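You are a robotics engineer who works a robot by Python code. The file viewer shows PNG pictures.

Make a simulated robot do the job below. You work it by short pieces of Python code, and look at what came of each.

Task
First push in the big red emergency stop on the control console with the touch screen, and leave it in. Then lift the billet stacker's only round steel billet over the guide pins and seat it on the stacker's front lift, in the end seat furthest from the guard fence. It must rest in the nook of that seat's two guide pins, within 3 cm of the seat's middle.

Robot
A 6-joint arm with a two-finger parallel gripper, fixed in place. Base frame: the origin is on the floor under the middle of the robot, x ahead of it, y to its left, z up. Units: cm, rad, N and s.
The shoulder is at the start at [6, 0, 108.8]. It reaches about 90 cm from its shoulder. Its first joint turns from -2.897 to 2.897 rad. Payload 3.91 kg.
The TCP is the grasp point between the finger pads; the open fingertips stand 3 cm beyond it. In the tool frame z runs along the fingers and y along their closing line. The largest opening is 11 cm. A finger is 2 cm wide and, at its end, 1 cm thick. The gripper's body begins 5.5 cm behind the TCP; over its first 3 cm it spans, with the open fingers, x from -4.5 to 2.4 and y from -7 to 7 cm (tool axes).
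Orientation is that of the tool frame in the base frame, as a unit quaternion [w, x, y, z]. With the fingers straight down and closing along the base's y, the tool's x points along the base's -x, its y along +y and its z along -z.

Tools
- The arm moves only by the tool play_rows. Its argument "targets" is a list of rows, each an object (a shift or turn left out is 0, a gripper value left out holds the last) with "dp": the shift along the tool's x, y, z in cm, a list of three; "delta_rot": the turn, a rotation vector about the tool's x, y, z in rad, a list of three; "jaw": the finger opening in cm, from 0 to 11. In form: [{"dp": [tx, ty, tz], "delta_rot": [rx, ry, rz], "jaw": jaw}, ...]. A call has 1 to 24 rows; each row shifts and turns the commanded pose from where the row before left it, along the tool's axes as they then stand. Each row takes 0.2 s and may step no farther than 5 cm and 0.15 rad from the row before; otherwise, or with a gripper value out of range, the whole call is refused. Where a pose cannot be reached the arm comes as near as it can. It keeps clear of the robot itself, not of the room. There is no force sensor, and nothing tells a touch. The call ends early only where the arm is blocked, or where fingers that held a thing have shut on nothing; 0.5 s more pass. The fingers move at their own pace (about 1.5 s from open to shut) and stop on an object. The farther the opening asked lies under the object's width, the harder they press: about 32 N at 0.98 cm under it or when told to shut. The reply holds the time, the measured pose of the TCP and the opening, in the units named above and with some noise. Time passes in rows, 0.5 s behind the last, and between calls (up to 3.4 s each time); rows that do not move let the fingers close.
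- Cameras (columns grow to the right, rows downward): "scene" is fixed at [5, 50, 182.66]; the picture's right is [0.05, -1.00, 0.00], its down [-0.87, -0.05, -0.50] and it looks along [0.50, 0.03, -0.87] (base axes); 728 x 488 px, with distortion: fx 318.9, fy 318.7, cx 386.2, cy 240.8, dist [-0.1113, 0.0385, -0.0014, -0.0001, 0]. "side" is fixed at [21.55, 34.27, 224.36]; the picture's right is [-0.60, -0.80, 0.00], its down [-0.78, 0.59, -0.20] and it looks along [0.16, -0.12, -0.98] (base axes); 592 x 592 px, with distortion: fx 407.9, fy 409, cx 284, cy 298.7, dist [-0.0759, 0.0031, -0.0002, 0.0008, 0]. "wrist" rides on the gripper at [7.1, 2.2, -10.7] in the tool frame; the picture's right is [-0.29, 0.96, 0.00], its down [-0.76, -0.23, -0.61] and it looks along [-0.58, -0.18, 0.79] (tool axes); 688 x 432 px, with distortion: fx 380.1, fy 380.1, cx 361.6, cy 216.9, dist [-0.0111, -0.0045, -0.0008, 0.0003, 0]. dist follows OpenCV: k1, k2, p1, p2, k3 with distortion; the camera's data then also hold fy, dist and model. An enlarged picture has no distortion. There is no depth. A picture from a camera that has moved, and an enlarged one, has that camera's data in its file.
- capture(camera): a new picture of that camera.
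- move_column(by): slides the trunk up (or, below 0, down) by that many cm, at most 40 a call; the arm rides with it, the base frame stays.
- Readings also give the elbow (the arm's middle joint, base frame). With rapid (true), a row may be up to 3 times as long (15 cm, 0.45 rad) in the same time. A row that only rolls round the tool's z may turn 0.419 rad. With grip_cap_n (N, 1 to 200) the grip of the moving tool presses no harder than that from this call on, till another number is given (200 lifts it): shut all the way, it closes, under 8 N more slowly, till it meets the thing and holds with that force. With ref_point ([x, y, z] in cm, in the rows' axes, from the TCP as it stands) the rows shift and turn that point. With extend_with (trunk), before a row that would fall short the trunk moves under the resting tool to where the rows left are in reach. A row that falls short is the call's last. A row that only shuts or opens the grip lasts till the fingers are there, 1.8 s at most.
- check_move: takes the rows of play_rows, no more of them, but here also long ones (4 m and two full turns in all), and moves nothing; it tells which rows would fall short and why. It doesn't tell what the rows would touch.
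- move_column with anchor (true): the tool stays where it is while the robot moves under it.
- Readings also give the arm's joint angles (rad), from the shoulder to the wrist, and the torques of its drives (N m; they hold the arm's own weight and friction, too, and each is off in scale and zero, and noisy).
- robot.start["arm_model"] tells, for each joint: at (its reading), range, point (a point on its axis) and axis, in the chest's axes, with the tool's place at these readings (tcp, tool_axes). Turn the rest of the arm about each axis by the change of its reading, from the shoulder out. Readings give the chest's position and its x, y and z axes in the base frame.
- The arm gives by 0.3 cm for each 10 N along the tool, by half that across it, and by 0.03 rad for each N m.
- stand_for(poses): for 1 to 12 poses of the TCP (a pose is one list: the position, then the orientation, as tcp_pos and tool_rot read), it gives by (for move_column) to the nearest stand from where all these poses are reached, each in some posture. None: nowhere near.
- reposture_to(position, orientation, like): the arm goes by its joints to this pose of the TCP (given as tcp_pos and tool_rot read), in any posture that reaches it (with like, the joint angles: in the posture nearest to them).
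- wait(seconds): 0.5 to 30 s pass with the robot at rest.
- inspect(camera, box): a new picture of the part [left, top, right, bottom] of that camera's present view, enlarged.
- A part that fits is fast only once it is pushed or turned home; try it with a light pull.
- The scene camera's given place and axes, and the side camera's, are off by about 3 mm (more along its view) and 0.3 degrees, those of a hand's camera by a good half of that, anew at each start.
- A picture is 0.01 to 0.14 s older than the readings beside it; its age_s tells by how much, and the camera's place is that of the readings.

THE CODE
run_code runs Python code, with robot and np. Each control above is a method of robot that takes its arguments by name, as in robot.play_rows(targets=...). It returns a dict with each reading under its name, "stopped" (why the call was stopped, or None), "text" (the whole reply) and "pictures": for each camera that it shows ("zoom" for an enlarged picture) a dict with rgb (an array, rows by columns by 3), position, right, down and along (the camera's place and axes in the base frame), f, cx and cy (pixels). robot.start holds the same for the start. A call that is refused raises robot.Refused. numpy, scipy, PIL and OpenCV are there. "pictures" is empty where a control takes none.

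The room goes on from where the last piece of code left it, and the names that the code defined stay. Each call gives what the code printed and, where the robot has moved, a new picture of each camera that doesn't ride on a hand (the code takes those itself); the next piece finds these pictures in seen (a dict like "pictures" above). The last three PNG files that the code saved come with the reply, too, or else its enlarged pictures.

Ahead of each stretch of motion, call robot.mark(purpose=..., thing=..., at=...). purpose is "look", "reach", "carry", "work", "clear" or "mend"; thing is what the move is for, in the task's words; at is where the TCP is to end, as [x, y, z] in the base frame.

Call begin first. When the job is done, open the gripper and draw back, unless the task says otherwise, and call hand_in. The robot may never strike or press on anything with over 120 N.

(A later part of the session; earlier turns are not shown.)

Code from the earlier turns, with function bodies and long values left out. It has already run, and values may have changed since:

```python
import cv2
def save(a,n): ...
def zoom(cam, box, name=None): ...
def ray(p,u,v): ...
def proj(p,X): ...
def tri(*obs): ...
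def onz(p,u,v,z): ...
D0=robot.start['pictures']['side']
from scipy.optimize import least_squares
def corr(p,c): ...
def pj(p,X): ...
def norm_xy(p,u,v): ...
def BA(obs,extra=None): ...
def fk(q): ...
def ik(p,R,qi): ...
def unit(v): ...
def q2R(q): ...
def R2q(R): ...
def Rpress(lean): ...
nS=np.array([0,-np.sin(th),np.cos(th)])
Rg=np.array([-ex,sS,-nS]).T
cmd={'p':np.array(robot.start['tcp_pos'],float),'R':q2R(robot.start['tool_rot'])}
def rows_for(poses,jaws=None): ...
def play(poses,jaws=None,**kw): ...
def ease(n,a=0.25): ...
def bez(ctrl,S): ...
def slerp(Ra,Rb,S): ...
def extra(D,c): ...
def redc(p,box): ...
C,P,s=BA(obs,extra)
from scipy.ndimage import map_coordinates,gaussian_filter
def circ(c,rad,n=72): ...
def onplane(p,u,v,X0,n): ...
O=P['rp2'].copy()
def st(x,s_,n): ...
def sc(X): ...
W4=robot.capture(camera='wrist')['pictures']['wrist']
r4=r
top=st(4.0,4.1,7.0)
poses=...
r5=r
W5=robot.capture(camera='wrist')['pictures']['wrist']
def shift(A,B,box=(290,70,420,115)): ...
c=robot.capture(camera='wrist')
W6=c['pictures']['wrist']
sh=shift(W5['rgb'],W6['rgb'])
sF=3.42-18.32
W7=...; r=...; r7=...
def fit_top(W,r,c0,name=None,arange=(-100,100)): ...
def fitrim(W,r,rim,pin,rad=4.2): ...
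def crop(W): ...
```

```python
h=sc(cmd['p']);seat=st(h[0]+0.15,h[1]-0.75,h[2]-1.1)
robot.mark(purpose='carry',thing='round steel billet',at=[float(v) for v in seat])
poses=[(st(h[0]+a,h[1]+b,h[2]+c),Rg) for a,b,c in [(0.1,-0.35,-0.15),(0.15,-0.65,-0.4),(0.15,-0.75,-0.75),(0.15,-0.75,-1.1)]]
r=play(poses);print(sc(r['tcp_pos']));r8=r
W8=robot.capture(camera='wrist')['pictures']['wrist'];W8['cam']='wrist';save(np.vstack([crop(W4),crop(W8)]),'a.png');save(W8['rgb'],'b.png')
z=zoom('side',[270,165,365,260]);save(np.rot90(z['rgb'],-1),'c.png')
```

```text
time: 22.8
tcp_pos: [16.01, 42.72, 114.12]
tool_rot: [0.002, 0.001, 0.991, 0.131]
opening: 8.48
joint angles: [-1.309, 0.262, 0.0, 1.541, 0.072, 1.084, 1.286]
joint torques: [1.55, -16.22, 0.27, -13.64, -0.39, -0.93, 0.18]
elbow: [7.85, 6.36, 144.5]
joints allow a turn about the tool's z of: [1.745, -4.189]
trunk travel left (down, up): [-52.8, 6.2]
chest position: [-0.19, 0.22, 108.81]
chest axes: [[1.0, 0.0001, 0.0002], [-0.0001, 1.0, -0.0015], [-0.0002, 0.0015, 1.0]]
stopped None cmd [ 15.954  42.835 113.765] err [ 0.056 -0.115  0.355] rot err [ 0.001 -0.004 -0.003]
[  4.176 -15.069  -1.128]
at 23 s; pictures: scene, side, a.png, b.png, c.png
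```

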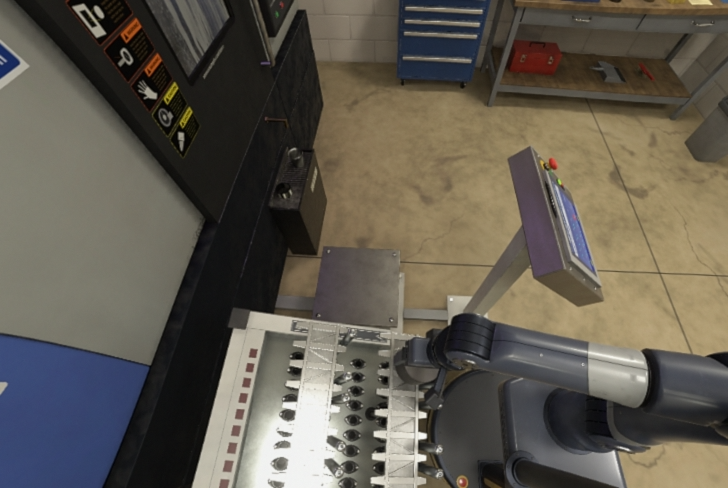

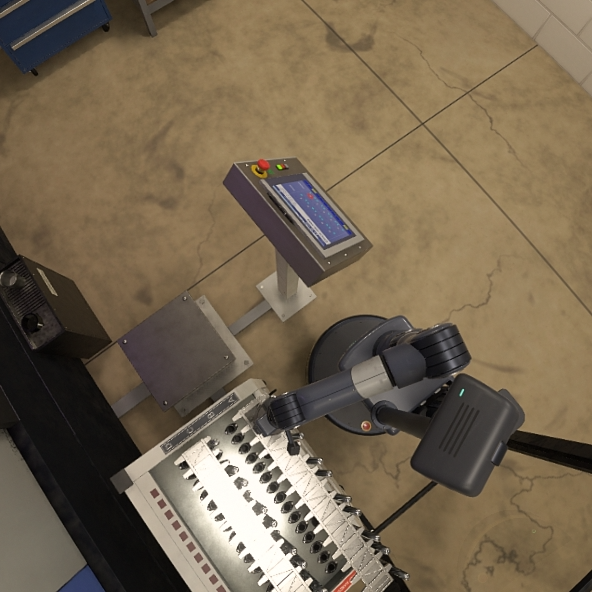

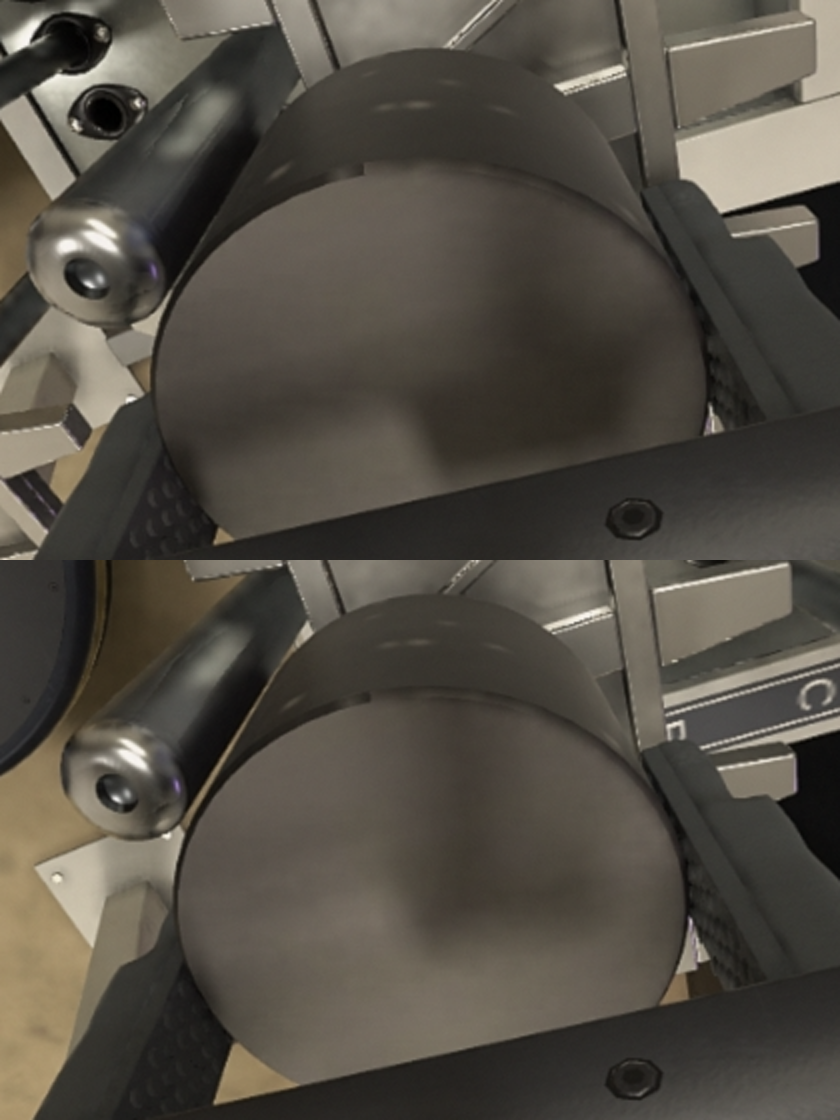

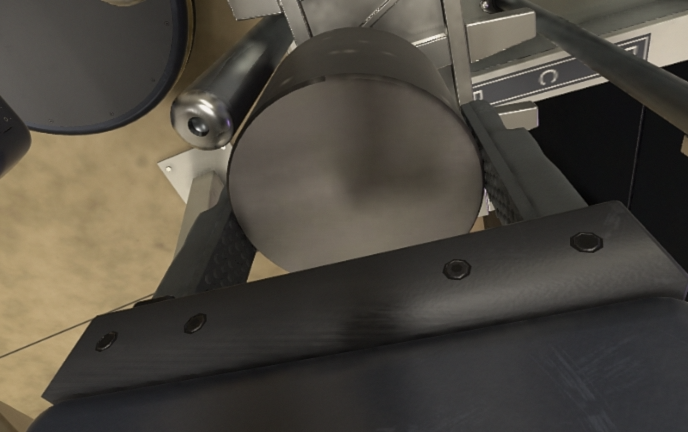

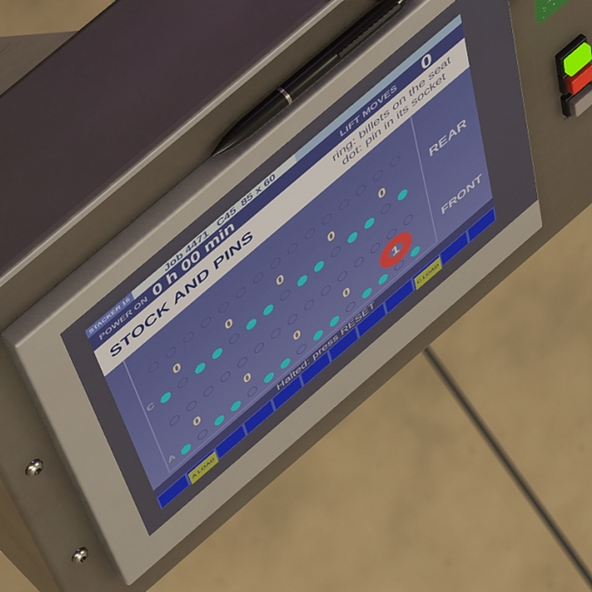

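```python
fitrim(W8,r8,[(227,183),(484,180),(355,74.5),(288,272),(259,111),(451,108)],(198,126))
z=zoom('wrist',[160,30,350,150],'a.png')
d8=zoom('side',[245,385,295,435],'b.png');d8['cam']='side'
s8=zoom('scene',[385,340,460,390],'c.png');s8['cam']='scene'
```

```text
tool [ 0.216 -0.06  -0.76 ] stacker [  3.957 -15.129  -0.369] res [ 0.009 -0.024 -0.008  0.004 -0.018  0.036] pin [ -0.118 -18.446   0.03 ]
at 23 s; pictures: a.png, b.png, c.png
```

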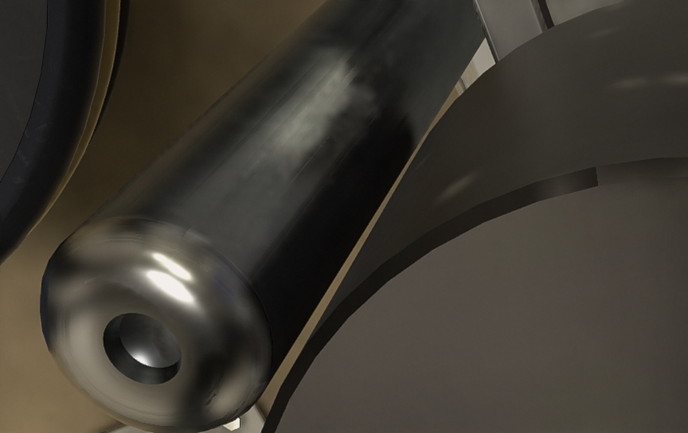

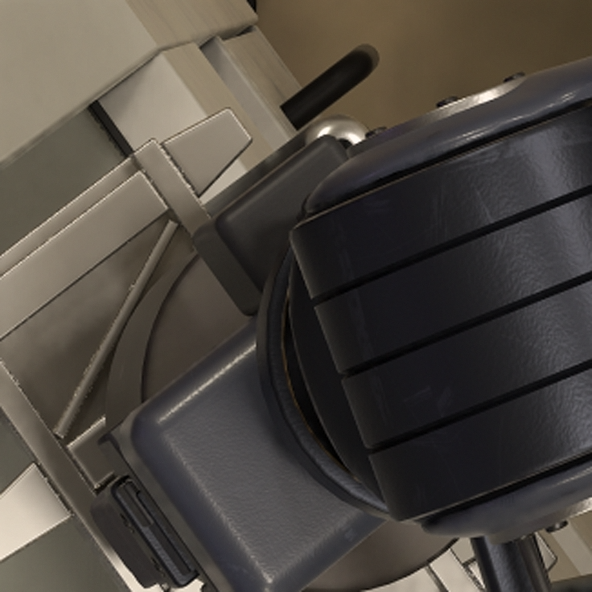

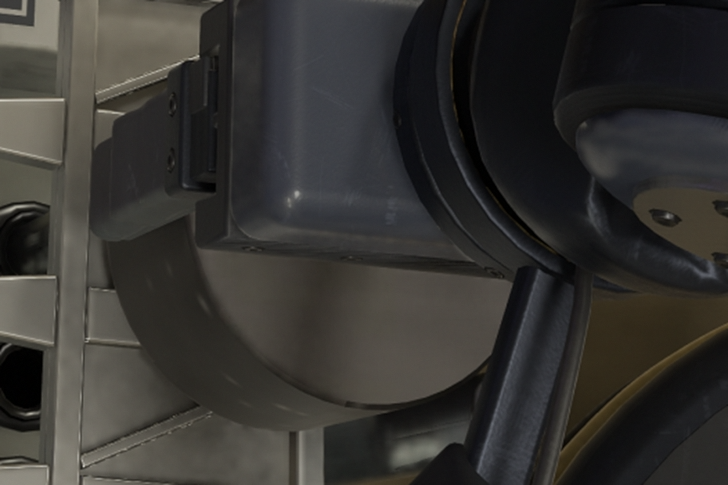

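```python
h=sc(cmd['p']);home=st(h[0]-0.08,h[1]-0.25,h[2])
robot.mark(purpose='carry',thing='round steel billet',at=[float(v) for v in home])
r=play([(home,Rg)]);print(sc(r['tcp_pos']));r9=r
z=zoom('wrist',[160,30,350,150],'a.png')
W9=robot.capture(camera='wrist')['pictures']['wrist'];W9['cam']='wrist';save(W9['rgb'],'b.png')
```

```text
time: 23.4
tcp_pos: [16.06, 42.58, 114.14]
tool_rot: [0.001, 0.003, 0.991, 0.13]
opening: 8.48
joint angles: [-1.311, 0.257, 0.0, 1.546, 0.072, 1.082, 1.288]
joint torques: [0.64, -14.66, 0.49, -10.82, 0.49, -1.03, 0.06]
elbow: [7.77, 6.02, 144.7]
joints allow a turn about the tool's z of: [1.745, -4.189]
trunk travel left (down, up): [-52.8, 6.2]
chest position: [-0.16, 0.22, 108.8]
chest axes: [[1.0, -0.0002, -0.0001], [0.0002, 1.0, -0.0015], [0.0001, 0.0015, 1.0]]
stopped None cmd [ 15.874  42.593 113.701] err [ 0.186 -0.013  0.439] rot err [-0.001 -0.001 -0.006]
[  4.226 -15.199  -1.072]
at 23 s; pictures: scene, side, a.png, b.png
```

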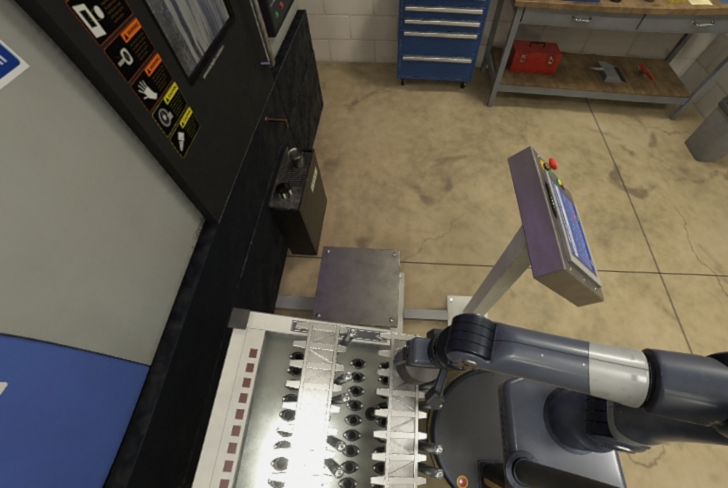

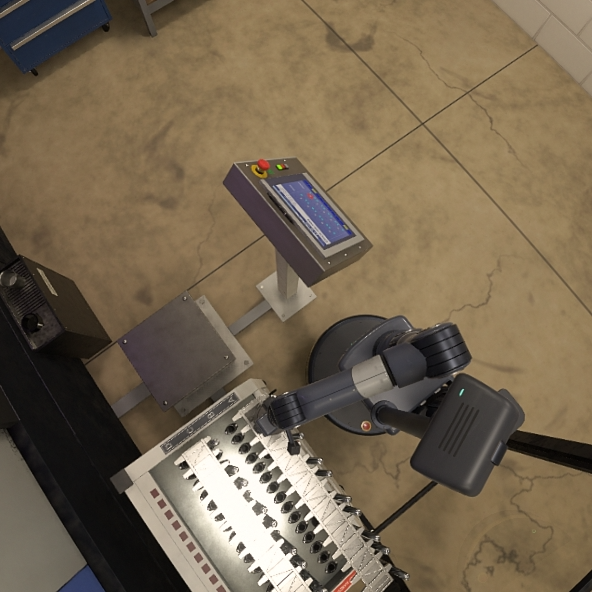

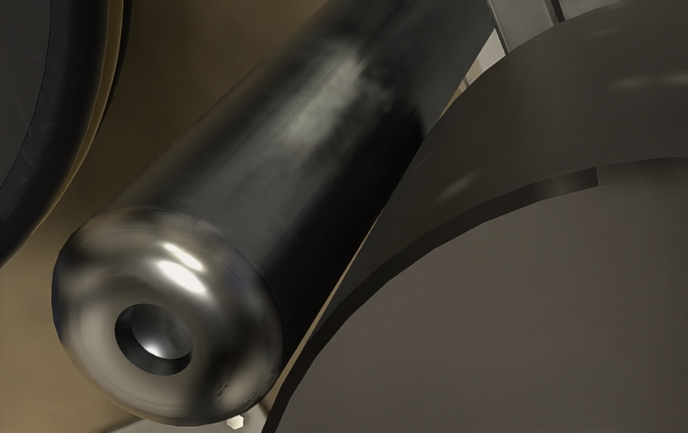

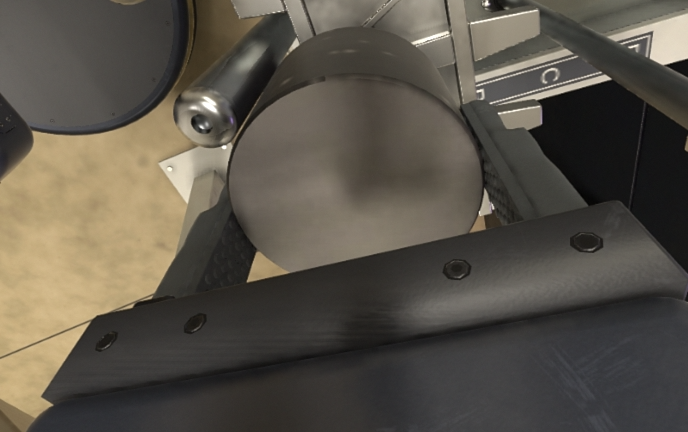

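```python
h=sc(cmd['p']);p0=cmd['p'].copy()
end=st(h[0]+12,h[1],14)
robot.mark(purpose='clear',thing='round steel billet',at=[float(v) for v in end])
poses=[(p0,Rg)]+[(st(h[0]+a,h[1]+0.2,n),Rg) for a,n in [(0.1,-0.6),(0.1,1.4),(0.2,4.2),(1.0,7.4),(3.2,10.4),(6.6,12.6),(10,13.7)]]+[(end,Rg)]
r=play(poses,[11]*len(poses))
s9=zoom('scene',[370,325,475,395],'a.png');s9['cam']='scene'
d9=zoom('side',[225,375,315,465],'b.png');d9['cam']='side'
s10=zoom('scene',[520,135,610,195]);print(redc(s10,(200,170,330,300)))
z=zoom('side',[225,145,370,290],'c.png')
```

```text
time: 26.1
tcp_pos: [27.87, 38.71, 128.68]
tool_rot: [0.001, -0.003, 0.992, 0.13]
opening: 10.97
joint angles: [-0.986, 0.255, 0.0, 1.114, 0.143, 1.553, 0.995]
joint torques: [0.48, -10.03, 0.41, -8.15, 0.03, -0.31, 0.18]
elbow: [9.61, 5.2, 144.72]
joints allow a turn about the tool's z of: [1.92, -4.014]
trunk travel left (down, up): [-52.8, 6.2]
chest position: [-0.16, 0.18, 108.79]
chest axes: [[1.0, 0.0, -0.0001], [0.0, 1.0, -0.0011], [0.0001, 0.0011, 1.0]]
stopped None cmd [ 27.874  38.581 128.673] err [-0.004  0.129  0.007] rot err [-0.001 -0.003  0.006]
(np.float64(250.54716981132074), np.int64(195), np.float64(272.1182795698925), np.int64(285))
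at 26 s; pictures: scene, side, a.png, b.png, c.png
```

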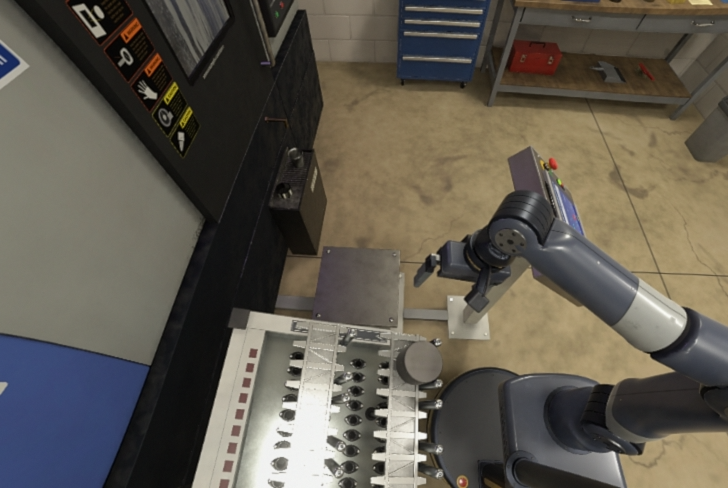

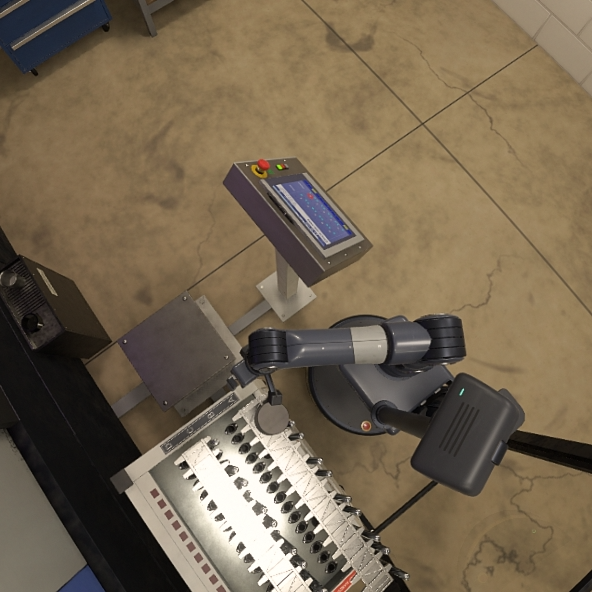

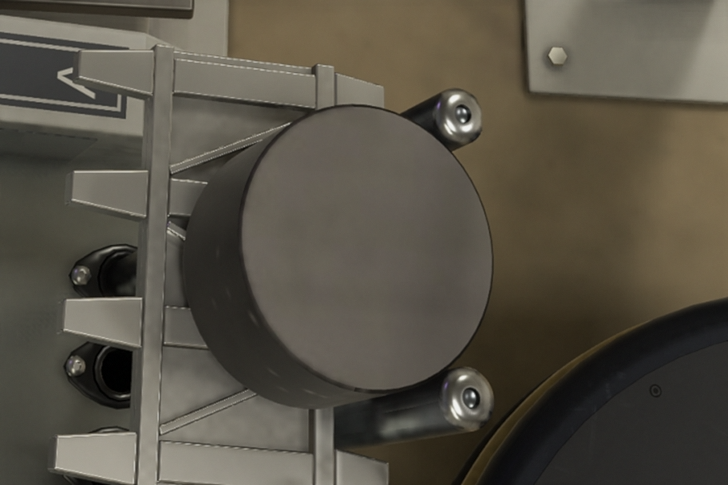

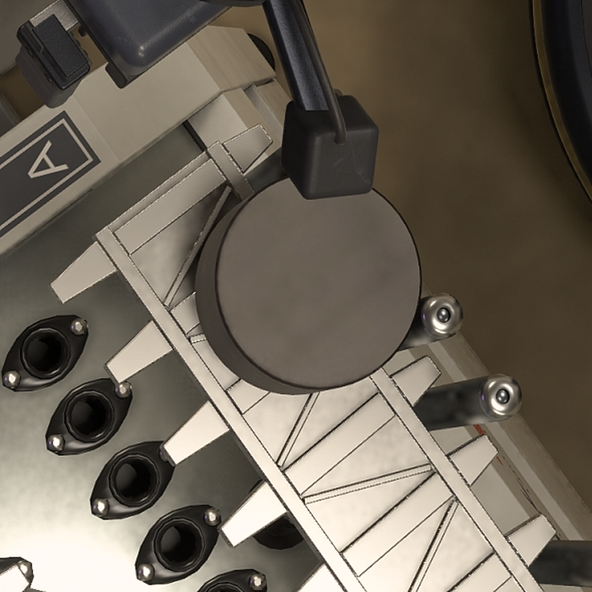

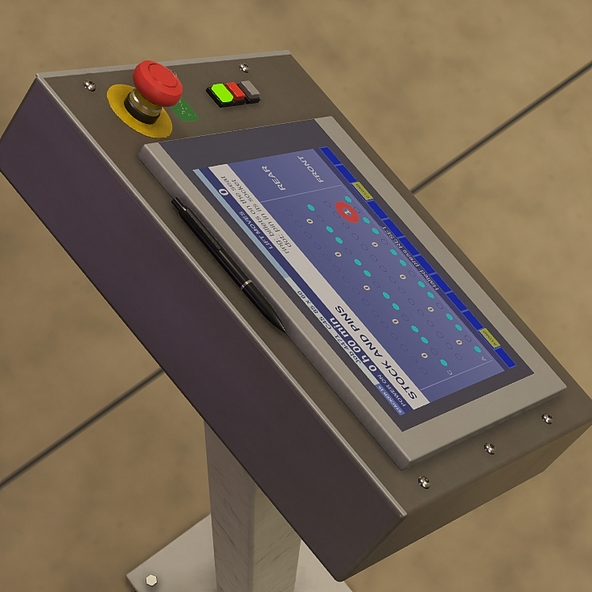

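```python
w=corr(s9,C)
Q=np.array([sc(onplane(w,u,v,O-nS*0.4,nS)) for u,v in [(241,230),(493,262),(355,104),(378,392),(275,143),(455,361),(445,143),(290,352)]])
f=least_squares(lambda x:np.hypot(Q[:,0]-x[0],Q[:,1]-x[1])-x[2],[4,-15,4]);print(f.x,f.fun)
for uv in [(462,114),(471,397)]:
    p=sc(onplane(w,*uv,O+nS*0.05,nS));print(p,np.hypot(*(p[:2]-f.x[:2])))
print('fence foot rail',onz(corr(D0,C),375,530,10),onz(corr(D0,C),435,485,10))
```

```text
[  4.108 -15.337   4.186] [ 0.006 -0.042  0.031  0.021 -0.048 -0.002  0.028  0.005]
[  8.273 -18.38    0.05 ] 5.158547668623914
[ -0.054 -18.392   0.05 ] 5.163022483258208
fence foot rail [-63.124  42.782  10.   ] [-65.218   5.463  10.   ]
at 26 s; pictures: none, as the robot has not moved
```

Request:
hand_in()

```text
Handed in.
```

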